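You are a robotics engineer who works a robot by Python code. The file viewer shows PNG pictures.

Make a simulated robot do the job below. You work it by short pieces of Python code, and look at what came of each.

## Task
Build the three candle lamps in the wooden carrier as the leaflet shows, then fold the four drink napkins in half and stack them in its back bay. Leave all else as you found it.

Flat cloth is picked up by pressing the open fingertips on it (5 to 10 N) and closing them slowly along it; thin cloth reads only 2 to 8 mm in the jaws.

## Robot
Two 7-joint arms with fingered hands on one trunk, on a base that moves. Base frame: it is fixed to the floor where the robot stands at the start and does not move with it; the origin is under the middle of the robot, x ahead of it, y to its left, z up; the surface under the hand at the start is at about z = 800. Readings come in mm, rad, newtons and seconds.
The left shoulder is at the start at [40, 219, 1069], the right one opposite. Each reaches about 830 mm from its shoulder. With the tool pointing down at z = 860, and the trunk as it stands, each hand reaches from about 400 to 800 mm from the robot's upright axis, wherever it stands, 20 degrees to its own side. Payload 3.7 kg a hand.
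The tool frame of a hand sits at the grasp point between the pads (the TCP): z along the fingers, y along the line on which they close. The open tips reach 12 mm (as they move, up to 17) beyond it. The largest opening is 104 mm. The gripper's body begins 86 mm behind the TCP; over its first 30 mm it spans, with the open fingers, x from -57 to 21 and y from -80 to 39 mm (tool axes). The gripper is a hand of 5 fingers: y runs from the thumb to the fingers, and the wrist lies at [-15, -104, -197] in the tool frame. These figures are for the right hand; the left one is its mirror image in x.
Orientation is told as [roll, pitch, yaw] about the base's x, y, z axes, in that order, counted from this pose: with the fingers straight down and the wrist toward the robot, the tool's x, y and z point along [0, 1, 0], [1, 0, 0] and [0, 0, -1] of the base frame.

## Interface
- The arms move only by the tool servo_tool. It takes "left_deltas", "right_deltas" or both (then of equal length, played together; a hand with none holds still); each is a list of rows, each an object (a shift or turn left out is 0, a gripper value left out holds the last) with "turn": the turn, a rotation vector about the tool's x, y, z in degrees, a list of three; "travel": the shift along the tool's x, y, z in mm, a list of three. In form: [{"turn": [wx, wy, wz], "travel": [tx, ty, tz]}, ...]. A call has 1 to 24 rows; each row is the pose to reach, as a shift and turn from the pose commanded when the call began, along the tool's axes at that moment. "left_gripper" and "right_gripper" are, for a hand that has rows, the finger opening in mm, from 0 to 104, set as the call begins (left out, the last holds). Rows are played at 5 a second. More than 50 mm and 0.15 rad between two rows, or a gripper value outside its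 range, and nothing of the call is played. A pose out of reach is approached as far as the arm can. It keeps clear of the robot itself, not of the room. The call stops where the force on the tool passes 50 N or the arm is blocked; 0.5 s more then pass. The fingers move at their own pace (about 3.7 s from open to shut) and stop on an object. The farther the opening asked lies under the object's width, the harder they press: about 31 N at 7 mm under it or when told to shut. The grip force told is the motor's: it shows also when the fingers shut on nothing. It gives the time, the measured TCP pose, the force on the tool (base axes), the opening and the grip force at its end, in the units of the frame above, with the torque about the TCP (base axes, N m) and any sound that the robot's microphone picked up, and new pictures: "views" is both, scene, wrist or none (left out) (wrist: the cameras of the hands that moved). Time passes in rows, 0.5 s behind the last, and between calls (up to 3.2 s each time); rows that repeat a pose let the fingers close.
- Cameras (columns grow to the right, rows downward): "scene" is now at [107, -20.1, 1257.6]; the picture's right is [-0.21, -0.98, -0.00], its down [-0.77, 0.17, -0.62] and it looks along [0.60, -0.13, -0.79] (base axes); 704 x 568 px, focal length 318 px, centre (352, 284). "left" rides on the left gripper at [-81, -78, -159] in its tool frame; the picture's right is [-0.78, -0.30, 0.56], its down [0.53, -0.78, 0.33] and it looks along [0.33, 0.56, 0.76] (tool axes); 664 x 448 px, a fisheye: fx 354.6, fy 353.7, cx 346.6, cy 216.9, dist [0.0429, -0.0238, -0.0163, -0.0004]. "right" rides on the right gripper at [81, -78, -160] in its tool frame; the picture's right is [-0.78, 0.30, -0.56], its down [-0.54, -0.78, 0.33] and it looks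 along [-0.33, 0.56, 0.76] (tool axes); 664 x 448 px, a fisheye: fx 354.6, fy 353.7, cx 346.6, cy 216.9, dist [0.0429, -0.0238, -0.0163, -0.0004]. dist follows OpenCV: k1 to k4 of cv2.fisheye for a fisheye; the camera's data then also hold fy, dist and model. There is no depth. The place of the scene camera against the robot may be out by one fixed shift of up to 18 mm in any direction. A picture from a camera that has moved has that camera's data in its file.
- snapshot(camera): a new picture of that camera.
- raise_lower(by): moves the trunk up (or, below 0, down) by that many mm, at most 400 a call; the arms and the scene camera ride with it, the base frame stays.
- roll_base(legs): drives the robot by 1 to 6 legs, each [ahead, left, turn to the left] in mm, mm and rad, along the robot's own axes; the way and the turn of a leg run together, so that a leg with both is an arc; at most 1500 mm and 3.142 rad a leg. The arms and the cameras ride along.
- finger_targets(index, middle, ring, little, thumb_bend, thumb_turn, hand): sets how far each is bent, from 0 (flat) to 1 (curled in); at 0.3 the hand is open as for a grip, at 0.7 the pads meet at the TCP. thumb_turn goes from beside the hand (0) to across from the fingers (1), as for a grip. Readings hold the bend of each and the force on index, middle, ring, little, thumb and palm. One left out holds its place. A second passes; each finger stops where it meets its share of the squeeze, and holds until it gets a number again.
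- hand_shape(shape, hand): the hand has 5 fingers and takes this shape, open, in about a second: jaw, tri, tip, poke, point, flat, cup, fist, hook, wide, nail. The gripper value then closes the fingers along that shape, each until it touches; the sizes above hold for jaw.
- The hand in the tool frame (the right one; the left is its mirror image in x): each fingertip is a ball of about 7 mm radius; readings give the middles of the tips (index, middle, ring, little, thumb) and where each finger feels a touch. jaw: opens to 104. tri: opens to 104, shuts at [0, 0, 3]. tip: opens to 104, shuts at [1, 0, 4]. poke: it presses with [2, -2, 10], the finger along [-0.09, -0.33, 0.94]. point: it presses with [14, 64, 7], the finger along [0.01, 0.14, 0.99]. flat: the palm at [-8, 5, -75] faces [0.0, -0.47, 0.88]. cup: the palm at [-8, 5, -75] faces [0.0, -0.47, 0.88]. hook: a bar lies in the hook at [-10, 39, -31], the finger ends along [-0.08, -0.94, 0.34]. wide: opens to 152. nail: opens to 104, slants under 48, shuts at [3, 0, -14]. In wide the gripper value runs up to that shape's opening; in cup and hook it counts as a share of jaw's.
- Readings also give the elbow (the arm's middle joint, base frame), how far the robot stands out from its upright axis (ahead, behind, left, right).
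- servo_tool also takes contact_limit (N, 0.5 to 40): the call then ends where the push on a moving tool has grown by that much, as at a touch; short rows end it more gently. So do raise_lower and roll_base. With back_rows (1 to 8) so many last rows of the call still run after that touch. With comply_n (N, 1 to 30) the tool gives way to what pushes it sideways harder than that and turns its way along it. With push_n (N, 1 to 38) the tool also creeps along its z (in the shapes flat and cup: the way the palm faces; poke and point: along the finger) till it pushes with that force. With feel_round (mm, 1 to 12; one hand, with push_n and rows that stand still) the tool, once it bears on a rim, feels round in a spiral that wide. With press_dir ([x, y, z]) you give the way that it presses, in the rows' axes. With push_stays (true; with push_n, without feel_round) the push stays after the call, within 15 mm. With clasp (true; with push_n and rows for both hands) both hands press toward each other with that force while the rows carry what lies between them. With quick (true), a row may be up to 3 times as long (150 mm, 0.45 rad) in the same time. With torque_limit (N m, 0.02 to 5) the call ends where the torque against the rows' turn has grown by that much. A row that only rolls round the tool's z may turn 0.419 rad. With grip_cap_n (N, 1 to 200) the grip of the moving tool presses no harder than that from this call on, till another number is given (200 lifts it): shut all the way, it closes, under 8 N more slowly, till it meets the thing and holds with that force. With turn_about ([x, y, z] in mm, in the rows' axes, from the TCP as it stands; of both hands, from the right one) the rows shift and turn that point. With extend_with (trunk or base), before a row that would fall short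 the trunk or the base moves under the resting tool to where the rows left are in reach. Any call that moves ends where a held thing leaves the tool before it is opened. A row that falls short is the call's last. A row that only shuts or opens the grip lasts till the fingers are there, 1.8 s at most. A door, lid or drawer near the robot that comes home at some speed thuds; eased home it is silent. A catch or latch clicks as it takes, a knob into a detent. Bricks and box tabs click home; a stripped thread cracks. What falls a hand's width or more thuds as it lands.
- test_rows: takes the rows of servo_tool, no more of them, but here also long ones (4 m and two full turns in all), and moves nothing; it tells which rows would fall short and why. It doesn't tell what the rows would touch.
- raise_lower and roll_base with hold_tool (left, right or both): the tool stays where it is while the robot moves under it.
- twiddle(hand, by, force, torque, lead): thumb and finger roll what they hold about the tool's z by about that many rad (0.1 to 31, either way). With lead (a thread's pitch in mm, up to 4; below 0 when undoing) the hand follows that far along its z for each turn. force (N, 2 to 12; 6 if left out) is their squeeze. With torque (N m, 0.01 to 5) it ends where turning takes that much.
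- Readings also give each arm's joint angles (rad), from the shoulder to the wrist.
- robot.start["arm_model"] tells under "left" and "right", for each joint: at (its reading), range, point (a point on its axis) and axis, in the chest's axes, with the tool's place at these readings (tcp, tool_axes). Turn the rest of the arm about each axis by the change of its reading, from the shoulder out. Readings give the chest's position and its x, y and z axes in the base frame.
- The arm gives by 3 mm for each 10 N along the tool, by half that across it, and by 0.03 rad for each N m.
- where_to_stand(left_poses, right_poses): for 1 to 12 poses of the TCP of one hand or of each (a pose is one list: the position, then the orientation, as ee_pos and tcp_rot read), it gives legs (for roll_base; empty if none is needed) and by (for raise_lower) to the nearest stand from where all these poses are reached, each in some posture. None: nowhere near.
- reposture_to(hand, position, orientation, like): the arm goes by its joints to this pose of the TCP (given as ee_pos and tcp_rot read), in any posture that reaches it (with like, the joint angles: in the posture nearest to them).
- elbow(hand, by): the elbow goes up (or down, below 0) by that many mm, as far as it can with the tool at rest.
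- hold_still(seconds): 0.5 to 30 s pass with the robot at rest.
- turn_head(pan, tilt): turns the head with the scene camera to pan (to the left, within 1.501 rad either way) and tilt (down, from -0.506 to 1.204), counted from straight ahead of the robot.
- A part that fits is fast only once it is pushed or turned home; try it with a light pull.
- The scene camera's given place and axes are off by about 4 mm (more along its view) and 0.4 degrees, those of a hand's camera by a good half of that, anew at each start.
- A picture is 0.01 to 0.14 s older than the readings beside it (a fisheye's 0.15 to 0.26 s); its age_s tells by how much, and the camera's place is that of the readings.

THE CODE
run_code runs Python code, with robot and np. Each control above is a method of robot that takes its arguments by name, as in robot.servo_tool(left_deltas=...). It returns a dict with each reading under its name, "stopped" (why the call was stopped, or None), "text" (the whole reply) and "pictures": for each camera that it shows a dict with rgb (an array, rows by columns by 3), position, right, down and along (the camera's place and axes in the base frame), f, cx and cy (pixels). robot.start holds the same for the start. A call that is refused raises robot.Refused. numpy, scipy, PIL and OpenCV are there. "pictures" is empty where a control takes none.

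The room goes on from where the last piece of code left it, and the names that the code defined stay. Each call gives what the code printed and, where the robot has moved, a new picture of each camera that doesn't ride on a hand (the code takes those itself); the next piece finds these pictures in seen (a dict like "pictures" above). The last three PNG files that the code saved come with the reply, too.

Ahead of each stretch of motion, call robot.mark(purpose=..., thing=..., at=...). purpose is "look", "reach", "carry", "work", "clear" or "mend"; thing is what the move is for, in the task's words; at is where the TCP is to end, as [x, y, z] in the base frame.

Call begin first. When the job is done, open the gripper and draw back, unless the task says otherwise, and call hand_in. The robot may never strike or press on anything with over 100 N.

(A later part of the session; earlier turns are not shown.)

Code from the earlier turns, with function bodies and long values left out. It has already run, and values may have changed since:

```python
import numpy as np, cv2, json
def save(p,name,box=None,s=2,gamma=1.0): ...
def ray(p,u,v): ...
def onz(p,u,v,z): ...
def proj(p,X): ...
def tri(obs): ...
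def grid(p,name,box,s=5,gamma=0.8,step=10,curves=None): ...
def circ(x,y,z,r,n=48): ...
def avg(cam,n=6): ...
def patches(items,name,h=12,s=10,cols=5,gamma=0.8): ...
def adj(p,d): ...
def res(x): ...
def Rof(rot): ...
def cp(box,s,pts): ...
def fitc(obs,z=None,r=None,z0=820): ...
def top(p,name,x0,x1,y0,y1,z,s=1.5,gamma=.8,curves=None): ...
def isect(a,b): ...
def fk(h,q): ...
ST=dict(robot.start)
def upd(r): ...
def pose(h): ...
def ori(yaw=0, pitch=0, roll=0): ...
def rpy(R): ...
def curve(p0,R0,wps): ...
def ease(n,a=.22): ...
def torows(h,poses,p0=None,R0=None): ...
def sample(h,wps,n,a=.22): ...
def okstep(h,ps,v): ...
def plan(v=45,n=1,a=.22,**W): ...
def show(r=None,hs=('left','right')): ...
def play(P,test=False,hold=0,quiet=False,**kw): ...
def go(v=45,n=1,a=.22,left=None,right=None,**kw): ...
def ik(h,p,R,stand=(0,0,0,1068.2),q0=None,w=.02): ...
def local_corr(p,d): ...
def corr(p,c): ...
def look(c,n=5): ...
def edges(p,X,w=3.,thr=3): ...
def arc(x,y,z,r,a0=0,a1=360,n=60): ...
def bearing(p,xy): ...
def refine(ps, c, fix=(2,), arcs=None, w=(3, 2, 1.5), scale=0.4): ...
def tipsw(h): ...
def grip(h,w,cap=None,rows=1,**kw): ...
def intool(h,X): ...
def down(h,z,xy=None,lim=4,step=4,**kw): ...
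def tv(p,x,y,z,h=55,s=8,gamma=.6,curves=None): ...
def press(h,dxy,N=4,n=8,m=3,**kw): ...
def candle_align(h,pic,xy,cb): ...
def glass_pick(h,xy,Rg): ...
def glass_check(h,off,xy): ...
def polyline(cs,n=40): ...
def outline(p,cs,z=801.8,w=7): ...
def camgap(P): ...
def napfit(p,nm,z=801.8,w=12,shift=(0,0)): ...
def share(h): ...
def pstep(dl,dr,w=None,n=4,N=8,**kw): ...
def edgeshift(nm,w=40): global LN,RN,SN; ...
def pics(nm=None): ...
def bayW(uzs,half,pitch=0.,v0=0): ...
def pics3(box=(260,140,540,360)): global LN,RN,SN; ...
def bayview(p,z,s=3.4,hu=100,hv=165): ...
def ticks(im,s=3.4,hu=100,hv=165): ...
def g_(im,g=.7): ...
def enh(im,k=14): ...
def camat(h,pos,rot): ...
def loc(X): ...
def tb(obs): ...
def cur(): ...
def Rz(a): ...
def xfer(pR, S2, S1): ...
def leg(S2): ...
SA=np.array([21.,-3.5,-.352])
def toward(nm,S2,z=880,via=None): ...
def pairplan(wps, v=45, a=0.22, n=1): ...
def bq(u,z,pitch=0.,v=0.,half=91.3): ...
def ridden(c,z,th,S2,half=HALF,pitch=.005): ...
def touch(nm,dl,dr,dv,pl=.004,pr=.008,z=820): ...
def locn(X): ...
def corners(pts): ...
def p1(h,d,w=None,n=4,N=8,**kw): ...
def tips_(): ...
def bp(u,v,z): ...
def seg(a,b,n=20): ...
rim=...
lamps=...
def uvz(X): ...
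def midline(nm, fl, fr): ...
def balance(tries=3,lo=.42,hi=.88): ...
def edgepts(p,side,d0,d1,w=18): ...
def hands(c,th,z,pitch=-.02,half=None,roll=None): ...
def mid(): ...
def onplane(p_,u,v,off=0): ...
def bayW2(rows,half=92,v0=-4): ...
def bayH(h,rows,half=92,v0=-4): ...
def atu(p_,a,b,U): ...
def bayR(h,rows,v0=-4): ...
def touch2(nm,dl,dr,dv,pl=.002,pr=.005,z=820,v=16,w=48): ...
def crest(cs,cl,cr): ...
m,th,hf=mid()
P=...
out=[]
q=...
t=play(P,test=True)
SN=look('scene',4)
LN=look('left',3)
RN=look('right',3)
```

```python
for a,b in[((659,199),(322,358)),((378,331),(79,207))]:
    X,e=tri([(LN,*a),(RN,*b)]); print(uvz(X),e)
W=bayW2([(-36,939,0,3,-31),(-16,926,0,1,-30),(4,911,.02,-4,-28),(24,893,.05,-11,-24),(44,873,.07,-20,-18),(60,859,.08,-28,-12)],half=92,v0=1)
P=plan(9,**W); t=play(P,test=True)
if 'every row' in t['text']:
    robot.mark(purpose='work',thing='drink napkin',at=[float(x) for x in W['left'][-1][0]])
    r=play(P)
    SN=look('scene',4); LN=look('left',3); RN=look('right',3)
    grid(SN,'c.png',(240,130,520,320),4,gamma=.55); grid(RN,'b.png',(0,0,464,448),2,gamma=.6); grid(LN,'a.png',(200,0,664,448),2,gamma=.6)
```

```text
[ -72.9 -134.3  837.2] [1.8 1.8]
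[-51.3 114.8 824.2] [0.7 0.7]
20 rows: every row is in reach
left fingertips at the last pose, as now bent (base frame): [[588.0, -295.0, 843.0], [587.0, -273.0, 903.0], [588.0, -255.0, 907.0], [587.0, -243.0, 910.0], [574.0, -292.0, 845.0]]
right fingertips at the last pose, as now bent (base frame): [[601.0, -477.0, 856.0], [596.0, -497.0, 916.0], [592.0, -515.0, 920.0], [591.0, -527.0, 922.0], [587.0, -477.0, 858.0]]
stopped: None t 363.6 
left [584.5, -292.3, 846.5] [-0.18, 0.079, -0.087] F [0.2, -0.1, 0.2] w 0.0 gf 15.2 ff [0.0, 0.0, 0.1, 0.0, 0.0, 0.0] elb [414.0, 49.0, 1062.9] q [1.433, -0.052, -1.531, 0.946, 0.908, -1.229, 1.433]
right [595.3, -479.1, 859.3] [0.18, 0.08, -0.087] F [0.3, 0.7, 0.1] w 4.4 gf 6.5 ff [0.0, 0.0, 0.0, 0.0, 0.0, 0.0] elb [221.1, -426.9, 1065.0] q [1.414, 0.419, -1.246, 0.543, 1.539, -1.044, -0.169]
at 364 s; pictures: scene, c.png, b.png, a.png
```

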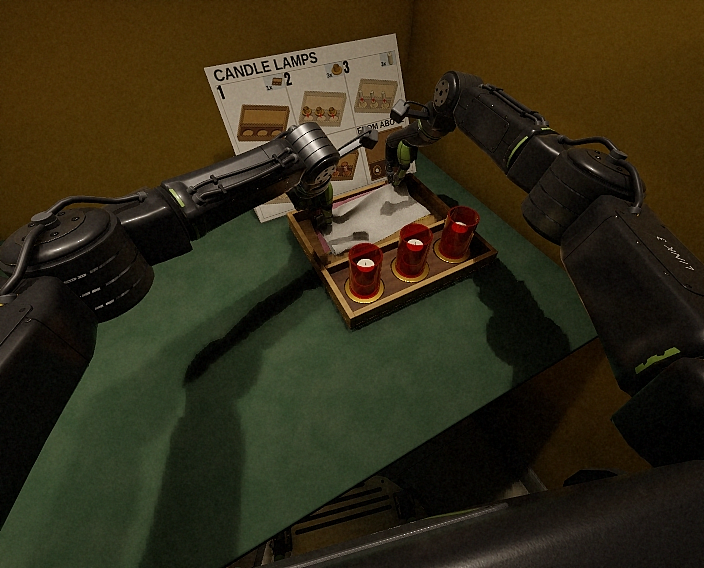

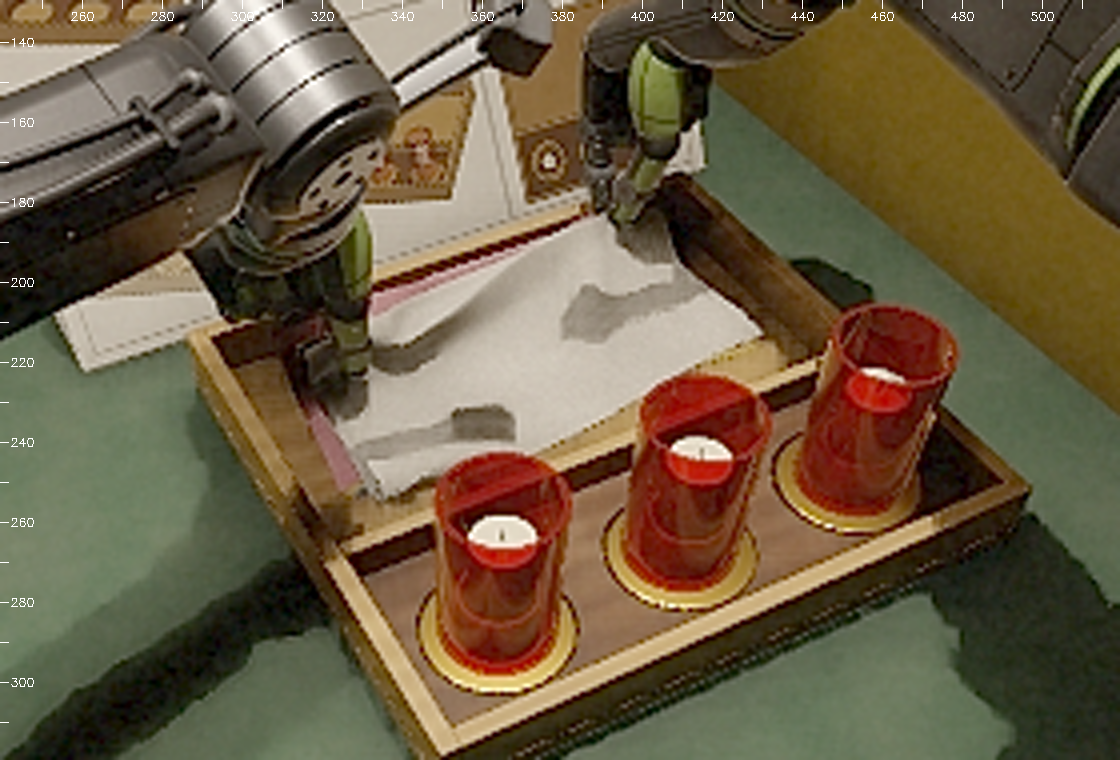

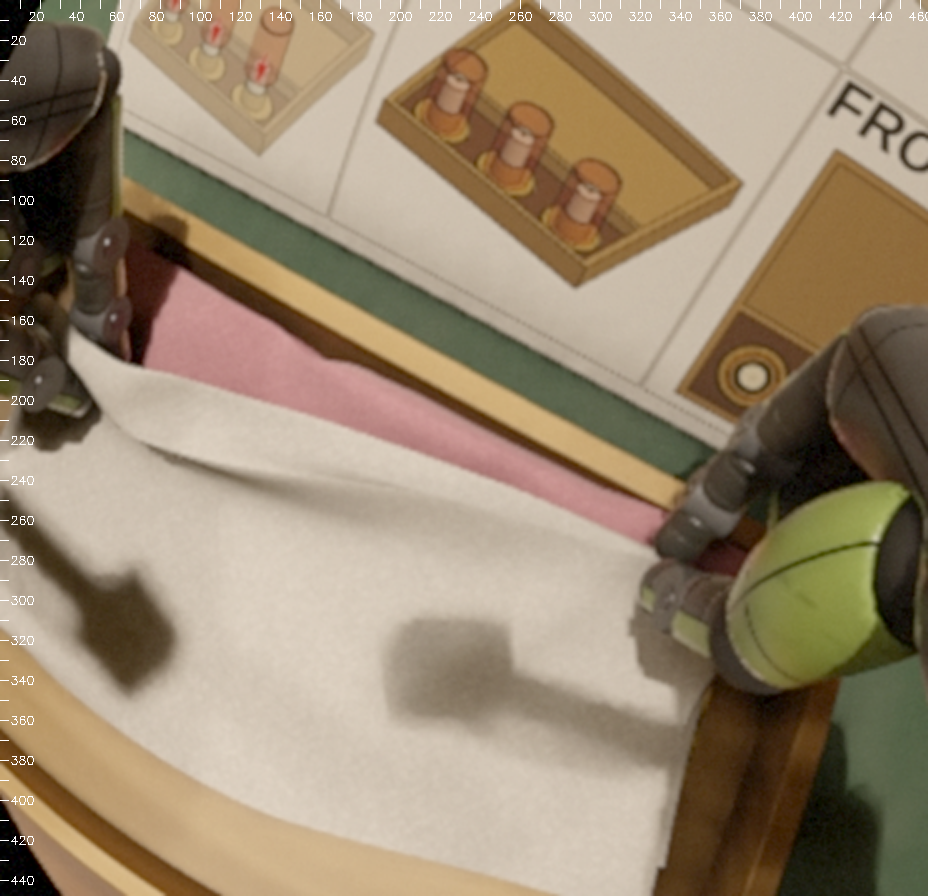

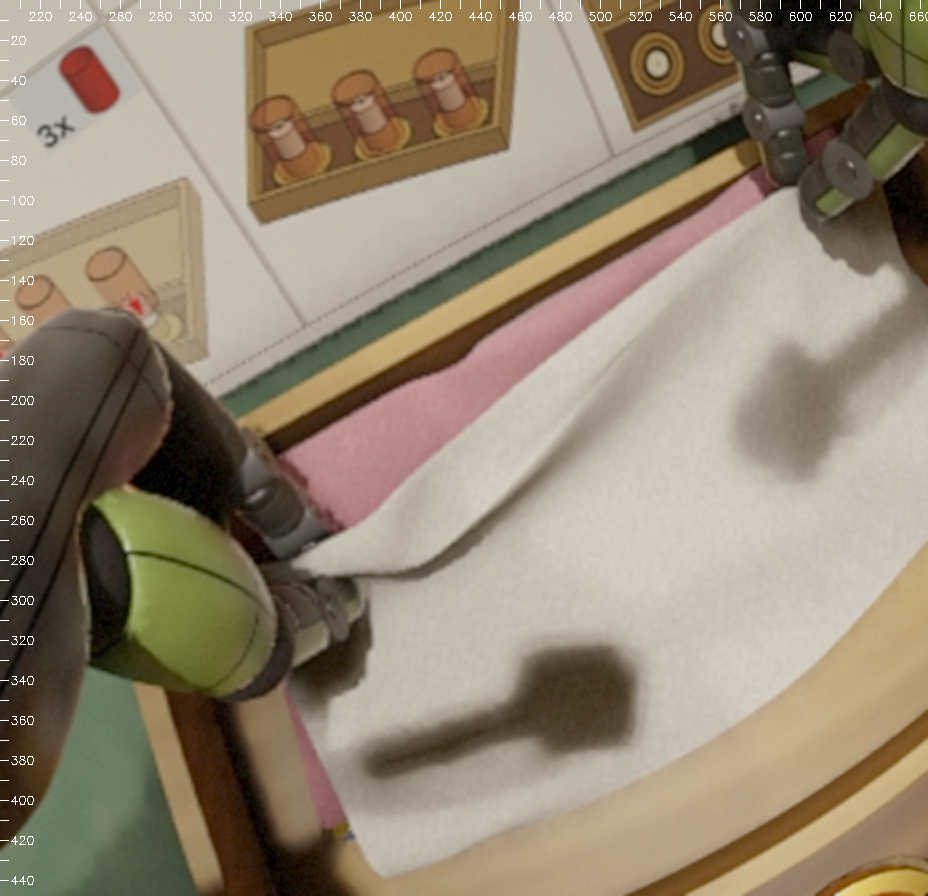

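```python
for nm,p_,u,v,z in[('FL',LN,392,438,821),('front',LN,480,407,820),('front',LN,560,368,820),('front',LN,620,318,820),('front',LN,660,276,820),('front',RN,80,380,820),('front',RN,160,420,820),('front',RN,260,443,820),('left',LN,355,380,822),('right',RN,335,400,822),('right2',RN,329,400,822),('FR',SN,430,214,821),('FL',SN,334,255,821)]:
    print(nm,uvz(onz(p_,u,v,z)))
grid(RN,'b.png',(260,280,400,448),5,gamma=.9); grid(LN,'a.png',(300,240,500,448),4,gamma=.9)
```

```text
FL [-55.4 114.1 821. ]
front [-56.8  61.9 820. ]
front [-57.1  14.1 820. ]
front [-50.8 -29.1 820. ]
front [-44.8 -64.7 820. ]
front [-54.3  16.9 820. ]
front [-51.1 -34.6 820. ]
front [-39.9 -92.2 820. ]
left [-15.4 122.6 822. ]
right [   1.2 -125.3  822. ]
right2 [  -0.1 -121.7  822. ]
FR [ -41.  -128.4  821. ]
FL [-54.5 114.9 821. ]
at 364 s; pictures: b.png, a.png
```

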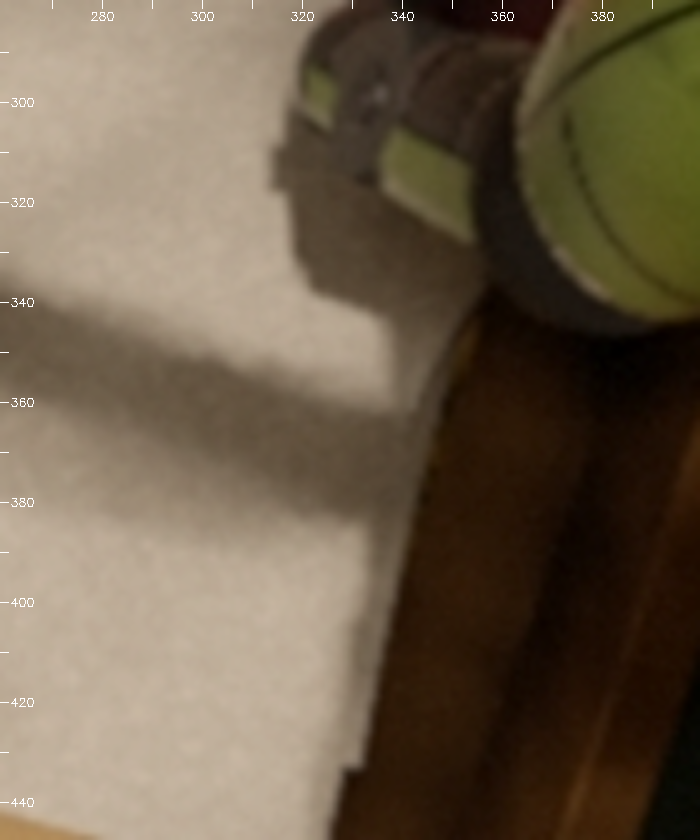

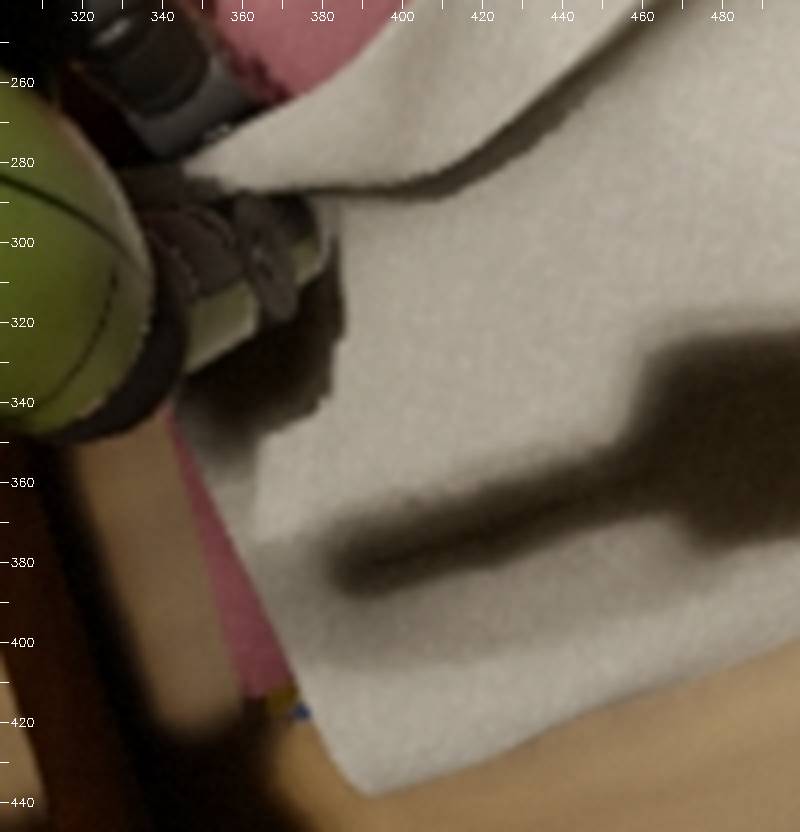

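```python
r=go(v=5,left=bayH('left',[(41,847,.1)],v0=1))
WL=bayH('left',[(50,853,.1),(62,859,.08),(74,864,.06),(77,878,.04),(62,902,.02)],v0=1); WR=bayH('right',[(60,862,.07),(61,867,.06),(62,873,.05),(61,884,.04),(56,902,.02)],v0=1)
robot.mark(purpose='clear',thing='drink napkin',at=[float(x) for x in WL[-1][0]])
r=grip(['left','right'],21,rows=3)
P=plan(9,left=WL,right=WR); print(camgap(P))
r=play(P)
OFFS={'left':(0.,0.),'right':(0.,0.)}
SN=look('scene',6); LN=look('left',3); RN=look('right',3)
grid(SN,'c.png',(285,160,455,280),7,gamma=.65); grid(RN,'b.png',(0,100,400,448),3,gamma=.8); grid(LN,'a.png',(280,100,664,448),3,gamma=.8)
```

```text
stopped: None t 364.6 
left [592.8, -293.6, 847.3] [-0.178, 0.098, -0.089] F [0.2, -0.1, 0.3] w 0.0 gf 15.6 ff [0.2, 0.1, 0.0, 0.0, 0.1, 0.0] elb [411.0, 42.0, 1064.2] q [1.435, -0.075, -1.511, 0.871, 0.935, -1.213, 1.374]
stopped: None t 366.8 
left [593.5, -293.0, 847.4] [-0.178, 0.098, -0.087] F [0.0, -0.2, 0.3] w 22.9 gf 0.1 ff [0.0, 0.0, 0.1, 0.1, 0.0, 0.1] elb [411.2, 42.9, 1064.1] q [1.435, -0.073, -1.511, 0.873, 0.934, -1.213, 1.375]
right [595.5, -478.1, 859.1] [0.18, 0.08, -0.087] F [0.5, 0.4, 0.1] w 19.1 gf 0.1 ff [0.0, 0.1, 0.0, 0.1, 0.0, 0.0] elb [220.0, -428.0, 1065.0] q [1.412, 0.422, -1.248, 0.553, 1.538, -1.044, -0.162]
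[83. 83. 82. 83. 84. 85. 84. 84. 83. 83. 82. 82.]
stopped: None t 369.6 
left [614.3, -295.5, 902.0] [-0.176, 0.023, -0.091] F [0.2, 0.0, 0.1] w 22.9 gf 0.0 ff [0.0, 0.0, 0.0, 0.0, 0.0, 0.1] elb [413.1, 39.9, 1093.9] q [1.532, -0.08, -1.517, 0.85, 0.956, -1.227, 1.342]
right [591.0, -478.9, 902.4] [0.182, 0.025, -0.096] F [0.4, 0.4, 0.2] w 19.1 gf 0.0 ff [0.1, 0.0, 0.0, 0.0, 0.0, 0.0] elb [198.0, -453.1, 1077.9] q [1.454, 0.529, -1.271, 0.752, 1.531, -1.044, -0.044]
at 370 s; pictures: scene, c.png, b.png, a.png
```

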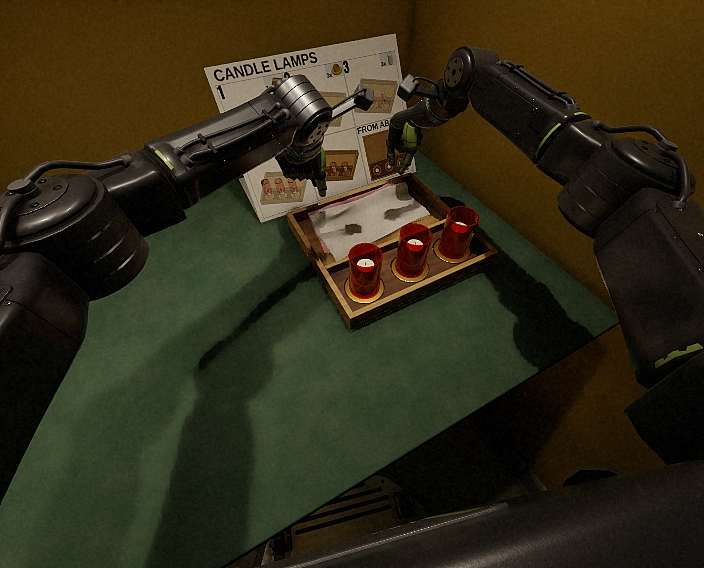

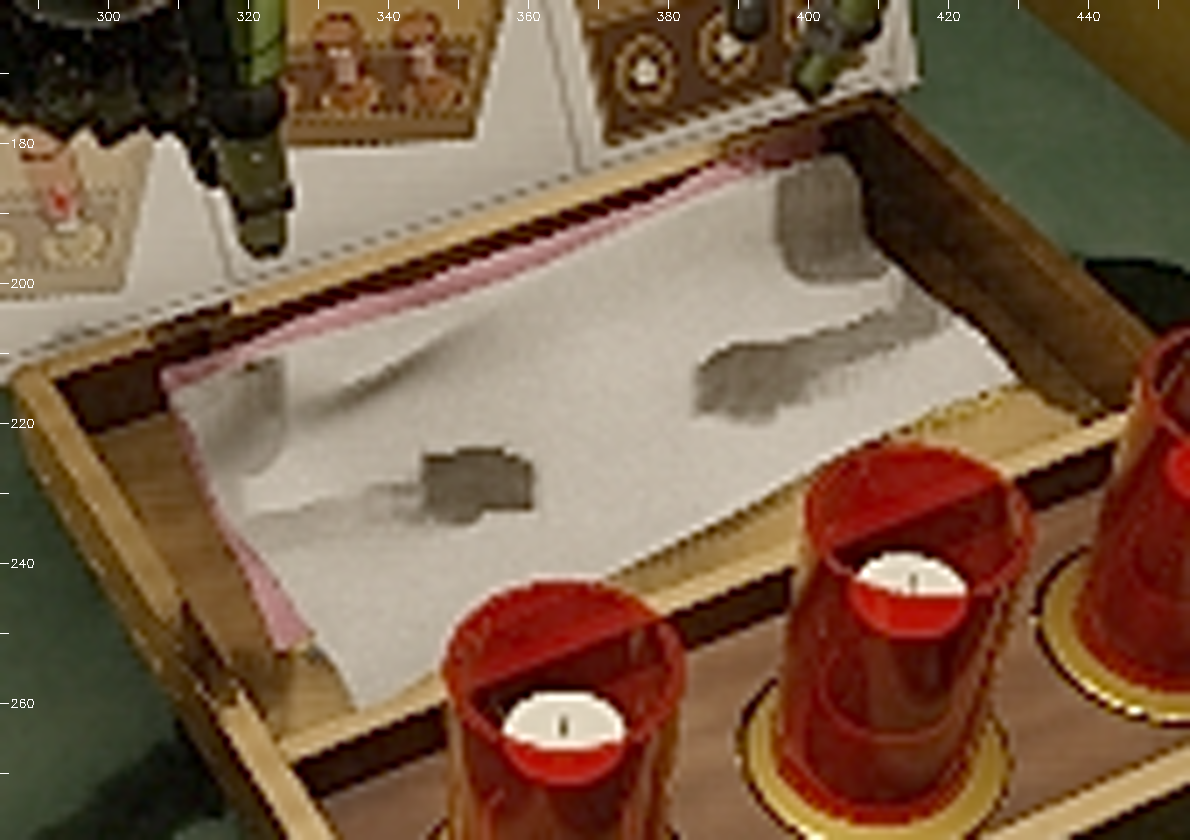

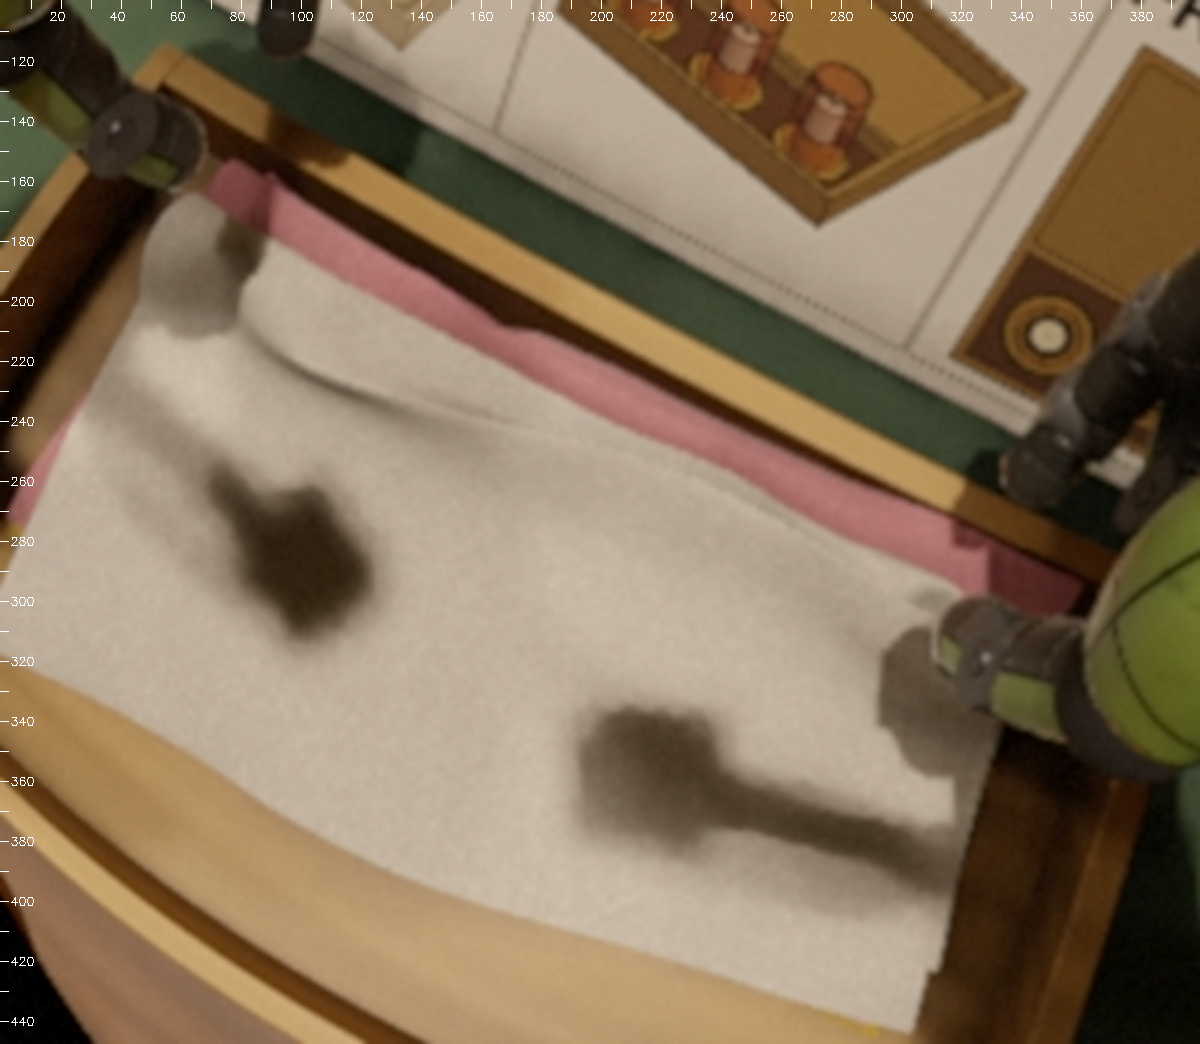

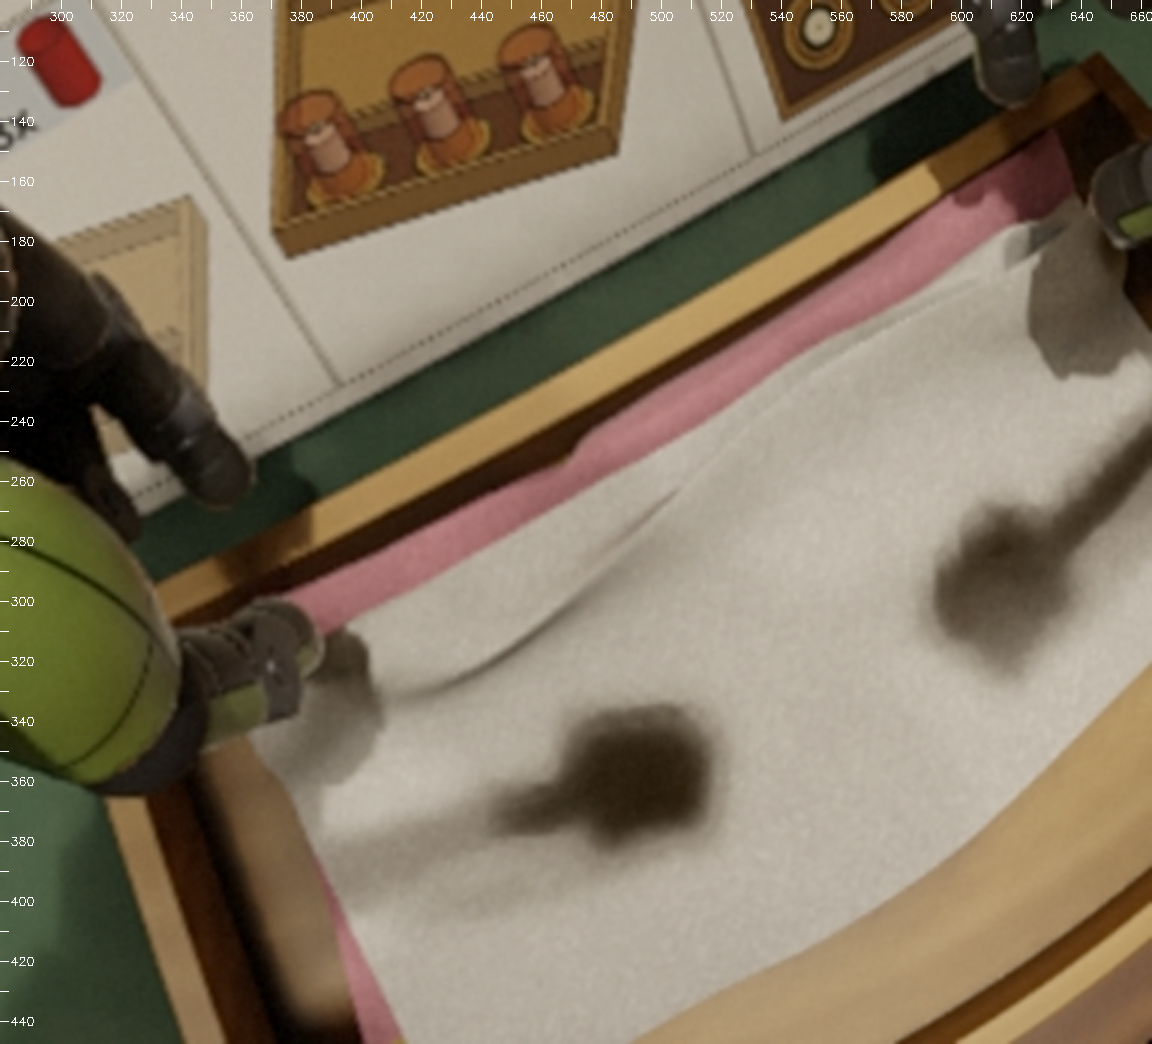

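```python
for nm,p_,u,v,z in[('top FR',RN,304,443.5,821),('bot FR',RN,313,423,820),('top FL',SN,335.5,261,816),('top FR',SN,430,214.5,821),('front',RN,10,324,816),('front',RN,70,358,816),('front',RN,140,395,817),('front',RN,220,420,819),('front',LN,495,445,816),('front',LN,580,398,816),('front',LN,660,324,817),
   ('fold',RN,70,166,842),('fold',RN,130,202,842),('fold',RN,190,234,842),('fold',RN,250,263,845),('fold',RN,305,293,845),('fold',LN,395,308,842),('fold',LN,470,266,842),('fold',LN,550,216,845),('fold',LN,612,176,845),('roll',LN,420,331,838),('roll',LN,470,303,838),('pinkfold',RN,140,190,835),('pinkfold',RN,240,240,835)]:
    print(nm,uvz(onz(p_,u,v,z)))
LN=look('left',8); RN=look('right',8); SN=look('scene',10)
def enh2(p_,name,box,s):
    im=np.asarray(p_['rgb']).astype(np.float32); g=im.mean(2); b=cv2.GaussianBlur(g,(0,0),9); g2=cv2.GaussianBlur(g,(0,0),1.)
    o=(128+ (g2-b)*6).clip(0,255); grid(np.dstack([o]*3),name,box,s,gamma=1)
enh2(LN,'a.png',(340,150,664,448),3); enh2(RN,'b.png',(0,150,360,448),3); grid(SN,'c.png',(300,200,380,275),12,gamma=.8)
```

```text
top FR [ -36.8 -129.7  821. ]
bot FR [ -20.2 -131.3  820. ]
top FL [-66.4 117.3 816. ]
top FR [ -42.6 -127.4  821. ]
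front [-61.8  98.8 816. ]
front [-53.5  42.4 816. ]
front [-50.  -13.4 817. ]
front [-41.7 -69.2 819. ]
front [-57.9  67.  816. ]
front [-54.9   2.1 816. ]
front [-42.9 -74.4 817. ]
fold [ 60.9 110.1 842. ]
fold [ 61.3  51.6 842. ]
fold [ 62.3   2.3 842. ]
fold [ 62.7 -43.5 845. ]
fold [ 60.6 -86.3 845. ]
fold [ 57.2  90.4 842. ]
fold [ 60.2  31.9 842. ]
fold [ 62.7 -32.8 845. ]
fold [ 63.8 -90.8 845. ]
roll [ 36.   81.2 838. ]
roll [ 38.3  43.  838. ]
pinkfold [ 75.5  53.3 835. ]
pinkfold [ 78.4 -29.8 835. ]
at 370 s; pictures: a.png, b.png, c.png
```

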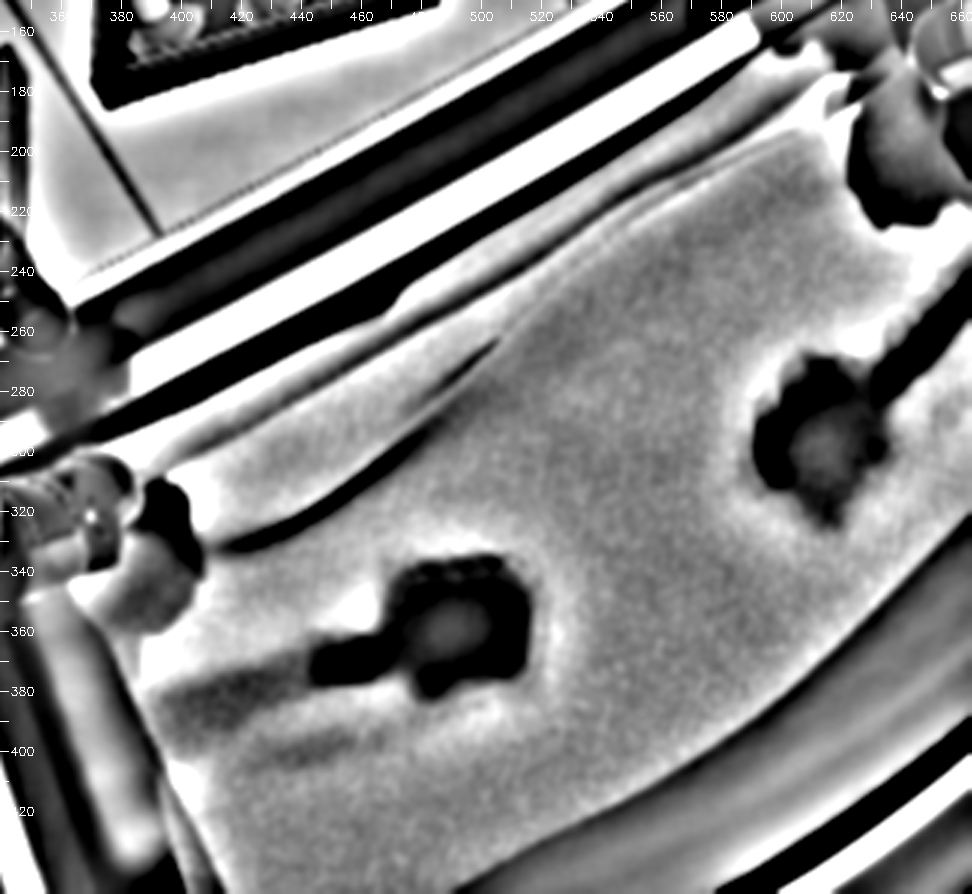

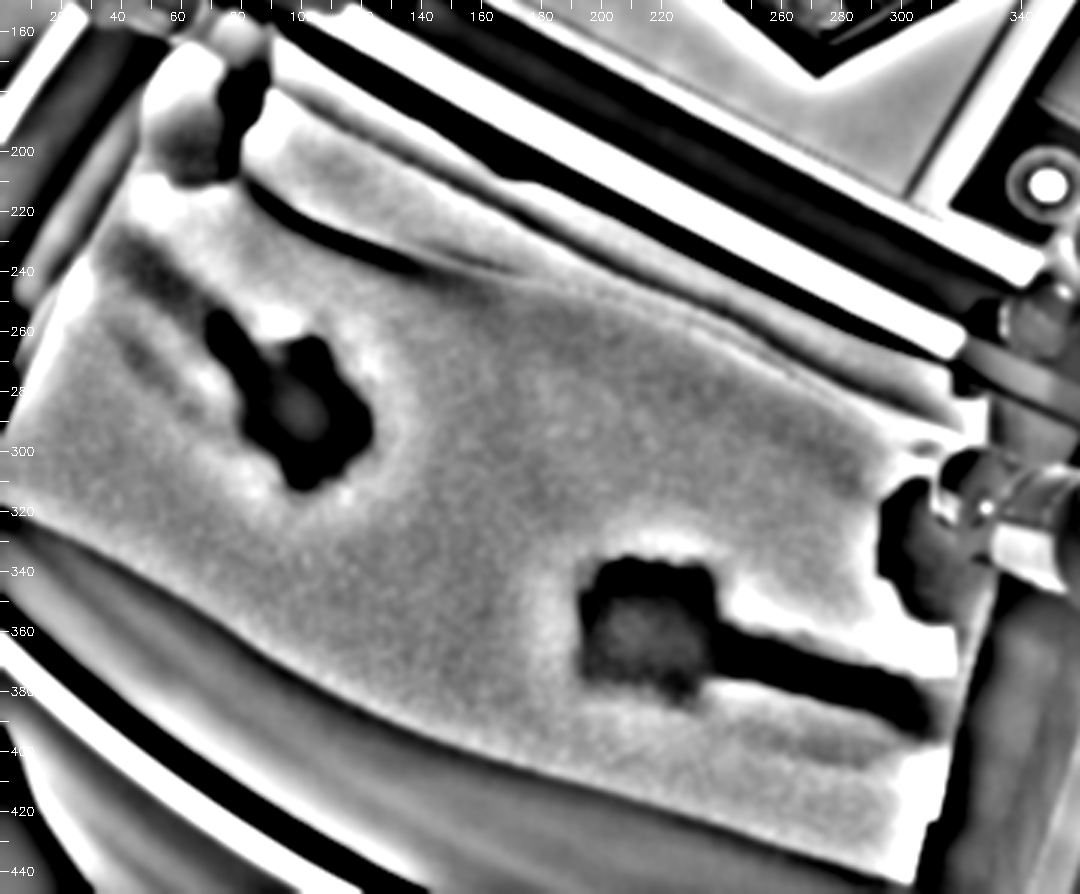

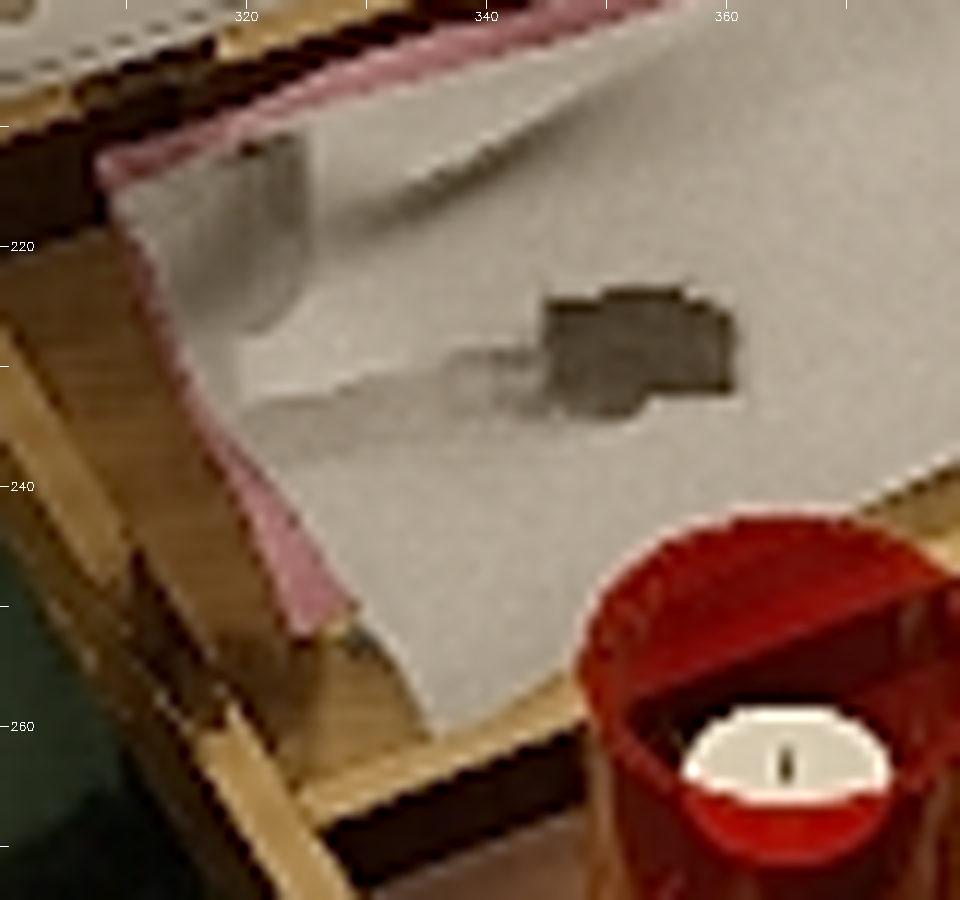

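```python
grid(SN,'c.png',(300,170,420,230),10,gamma=.8)
for a,b,U in[(312,213.5,58),(325,209,56),(340,204.5,57),(356,199.5,58),(372,192,58),(388,185,58),(404,181,60)]: print('white sil',atu(SN,a,b,U))
for a,b,U in[(308,212,78),(330,204,78),(356,196,78),(385,184,80),(402,178,81)]: print('pink sil',atu(SN,a,b,U))
for a,b,U in[(330,219,35),(342,213.5,37),(351,207.5,44)]: print('roll foot',atu(SN,a,b,U))
for a,b in[((493,357),(100,286)),((612,296),(214,358))]:
    X,e=tri([(LN,*a),(RN,*b)]); print('shadow',uvz(X),e)
X,e=tri([(LN,493,357),(RN,100,286),(SN,353,229)]); print(uvz(X),e)
X,e=tri([(LN,612,296),(RN,214,358),(SN,392,214)]); print(uvz(X),e)
```

```text
white sil [ 58.  112.4 842.3]
white sil [ 56.   82.6 844.6]
white sil [ 57.   46.3 842.6]
white sil [ 58.    6.1 841. ]
white sil [ 58.  -34.7 847.1]
white sil [ 58.  -76.3 852. ]
white sil [  60.  -121.6  846.9]
pink sil [ 78.  114.6 832.6]
pink sil [ 78.   61.2 834.8]
pink sil [ 78.   -4.5 833.5]
pink sil [ 80.  -82.7 839.1]
pink sil [  81.  -130.6  839.7]
roll foot [ 35.   81.3 832.2]
roll foot [ 37.   51.5 834.3]
roll foot [ 44.   25.9 836. ]
shadow [  1.4  44.5 822.1] [1.3 1.3]
shadow [ -3.8 -49.  821.2] [0.4 0.4]
[  1.2  44.9 816.4] [0.8 2.4 1.7]
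[ -4.3 -49.4 823.9] [1.3 0.9 1.8]
at 370 s; pictures: c.png
```

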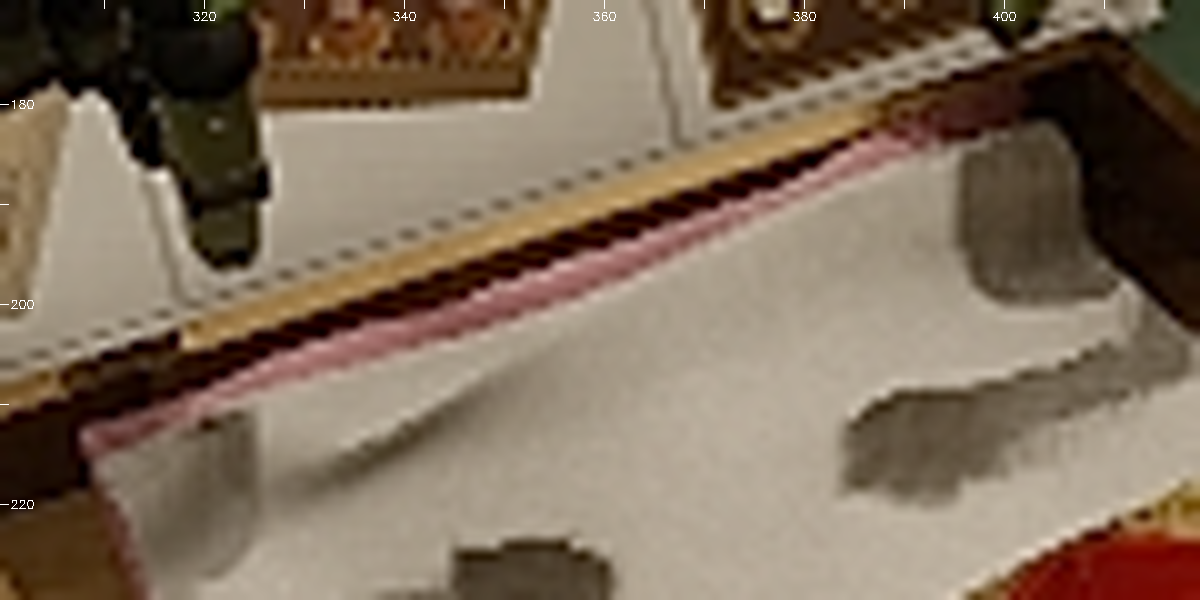

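```python
AL=bayR('left',[(30,888,.02,80,.25),(10,866,.02,71,.31),(10,846,.02,70,.32)],v0=0); AR=bayR('right',[(38,888,.02,80,.25),(23,868,.02,71,.31),(23,850,.02,70,.32)],v0=0)
BL=bayR('left',[(42,844,.02,70,.32)],v0=0); BR=bayR('right',[(48,847.5,.02,70,.32)],v0=0)
P=plan(16,left=AL+BL,right=AR+BR); print(camgap(P)); t=play(P,test=True)
if 'every row' in t['text']:
    robot.mark(purpose='work',thing='drink napkin',at=[float(x) for x in BL[-1][0]])
    r=go(v=20,left=AL,right=AR,left_gripper=13,right_gripper=13)
    r=go(v=5,a=.1,left=BL,right=BR,contact_limit=3)
    print(uvz(pose('left')[0]),uvz(pose('right')[0]))
    SN=look('scene',6); LN=look('left',4); RN=look('right',4)
    grid(SN,'c.png',(285,160,455,280),7,gamma=.65); grid(RN,'b.png',(0,100,440,448),3,gamma=.8); grid(LN,'a.png',(240,100,664,448),3,gamma=.8)
```

```text
[81. 81. 82. 82. 83. 86. 88. 87. 87. 87.]
10 rows: every row is in reach
left fingertips at the last pose, as now bent (base frame): [[610.0, -320.0, 840.0], [591.0, -293.0, 886.0], [590.0, -275.0, 889.0], [589.0, -263.0, 890.0], [574.0, -316.0, 841.0]]
right fingertips at the last pose, as now bent (base frame): [[603.0, -457.0, 843.0], [582.0, -479.0, 889.0], [576.0, -497.0, 891.0], [574.0, -509.0, 895.0], [567.0, -454.0, 844.0]]
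stopped: None t 371.9 
left [560.7, -313.8, 846.4] [-0.318, 0.017, -0.093] F [0.4, 0.1, 0.3] w 14.1 gf 0.1 ff [0.0, 0.0, 0.1, 0.0, 0.1, 0.0] elb [418.9, 63.0, 1051.0] q [1.396, -0.005, -1.543, 1.126, 0.78, -1.169, 1.646]
right [562.0, -453.8, 850.0] [0.316, 0.019, -0.084] F [0.7, 0.8, 0.4] w 12.3 gf 0.0 ff [0.0, 0.0, 0.0, 0.1, 0.1, 0.1] elb [161.9, -473.9, 1038.1] q [1.288, 0.646, -1.211, 0.956, 1.585, -0.958, 0.014]
stopped: None t 373.7 
left [592.2, -317.2, 842.8] [-0.323, 0.023, -0.092] F [-0.1, 0.0, 0.1] w 14.1 gf 0.2 ff [0.0, 0.1, 0.0, 0.1, 0.0, 0.0] elb [414.1, 51.9, 1049.0] q [1.389, -0.044, -1.515, 0.955, 0.815, -1.087, 1.529]
right [585.4, -457.0, 847.1] [0.323, 0.021, -0.091] F [0.5, 0.7, 0.5] w 12.3 gf 0.1 ff [0.1, 0.1, 0.0, 0.0, 0.1, 0.0] elb [190.9, -452.0, 1040.1] q [1.311, 0.534, -1.187, 0.752, 1.611, -0.974, -0.089]
[ 41.8  69.3 842.8] [ 47.6 -70.5 847.1]
at 374 s; pictures: scene, c.png, b.png, a.png
```

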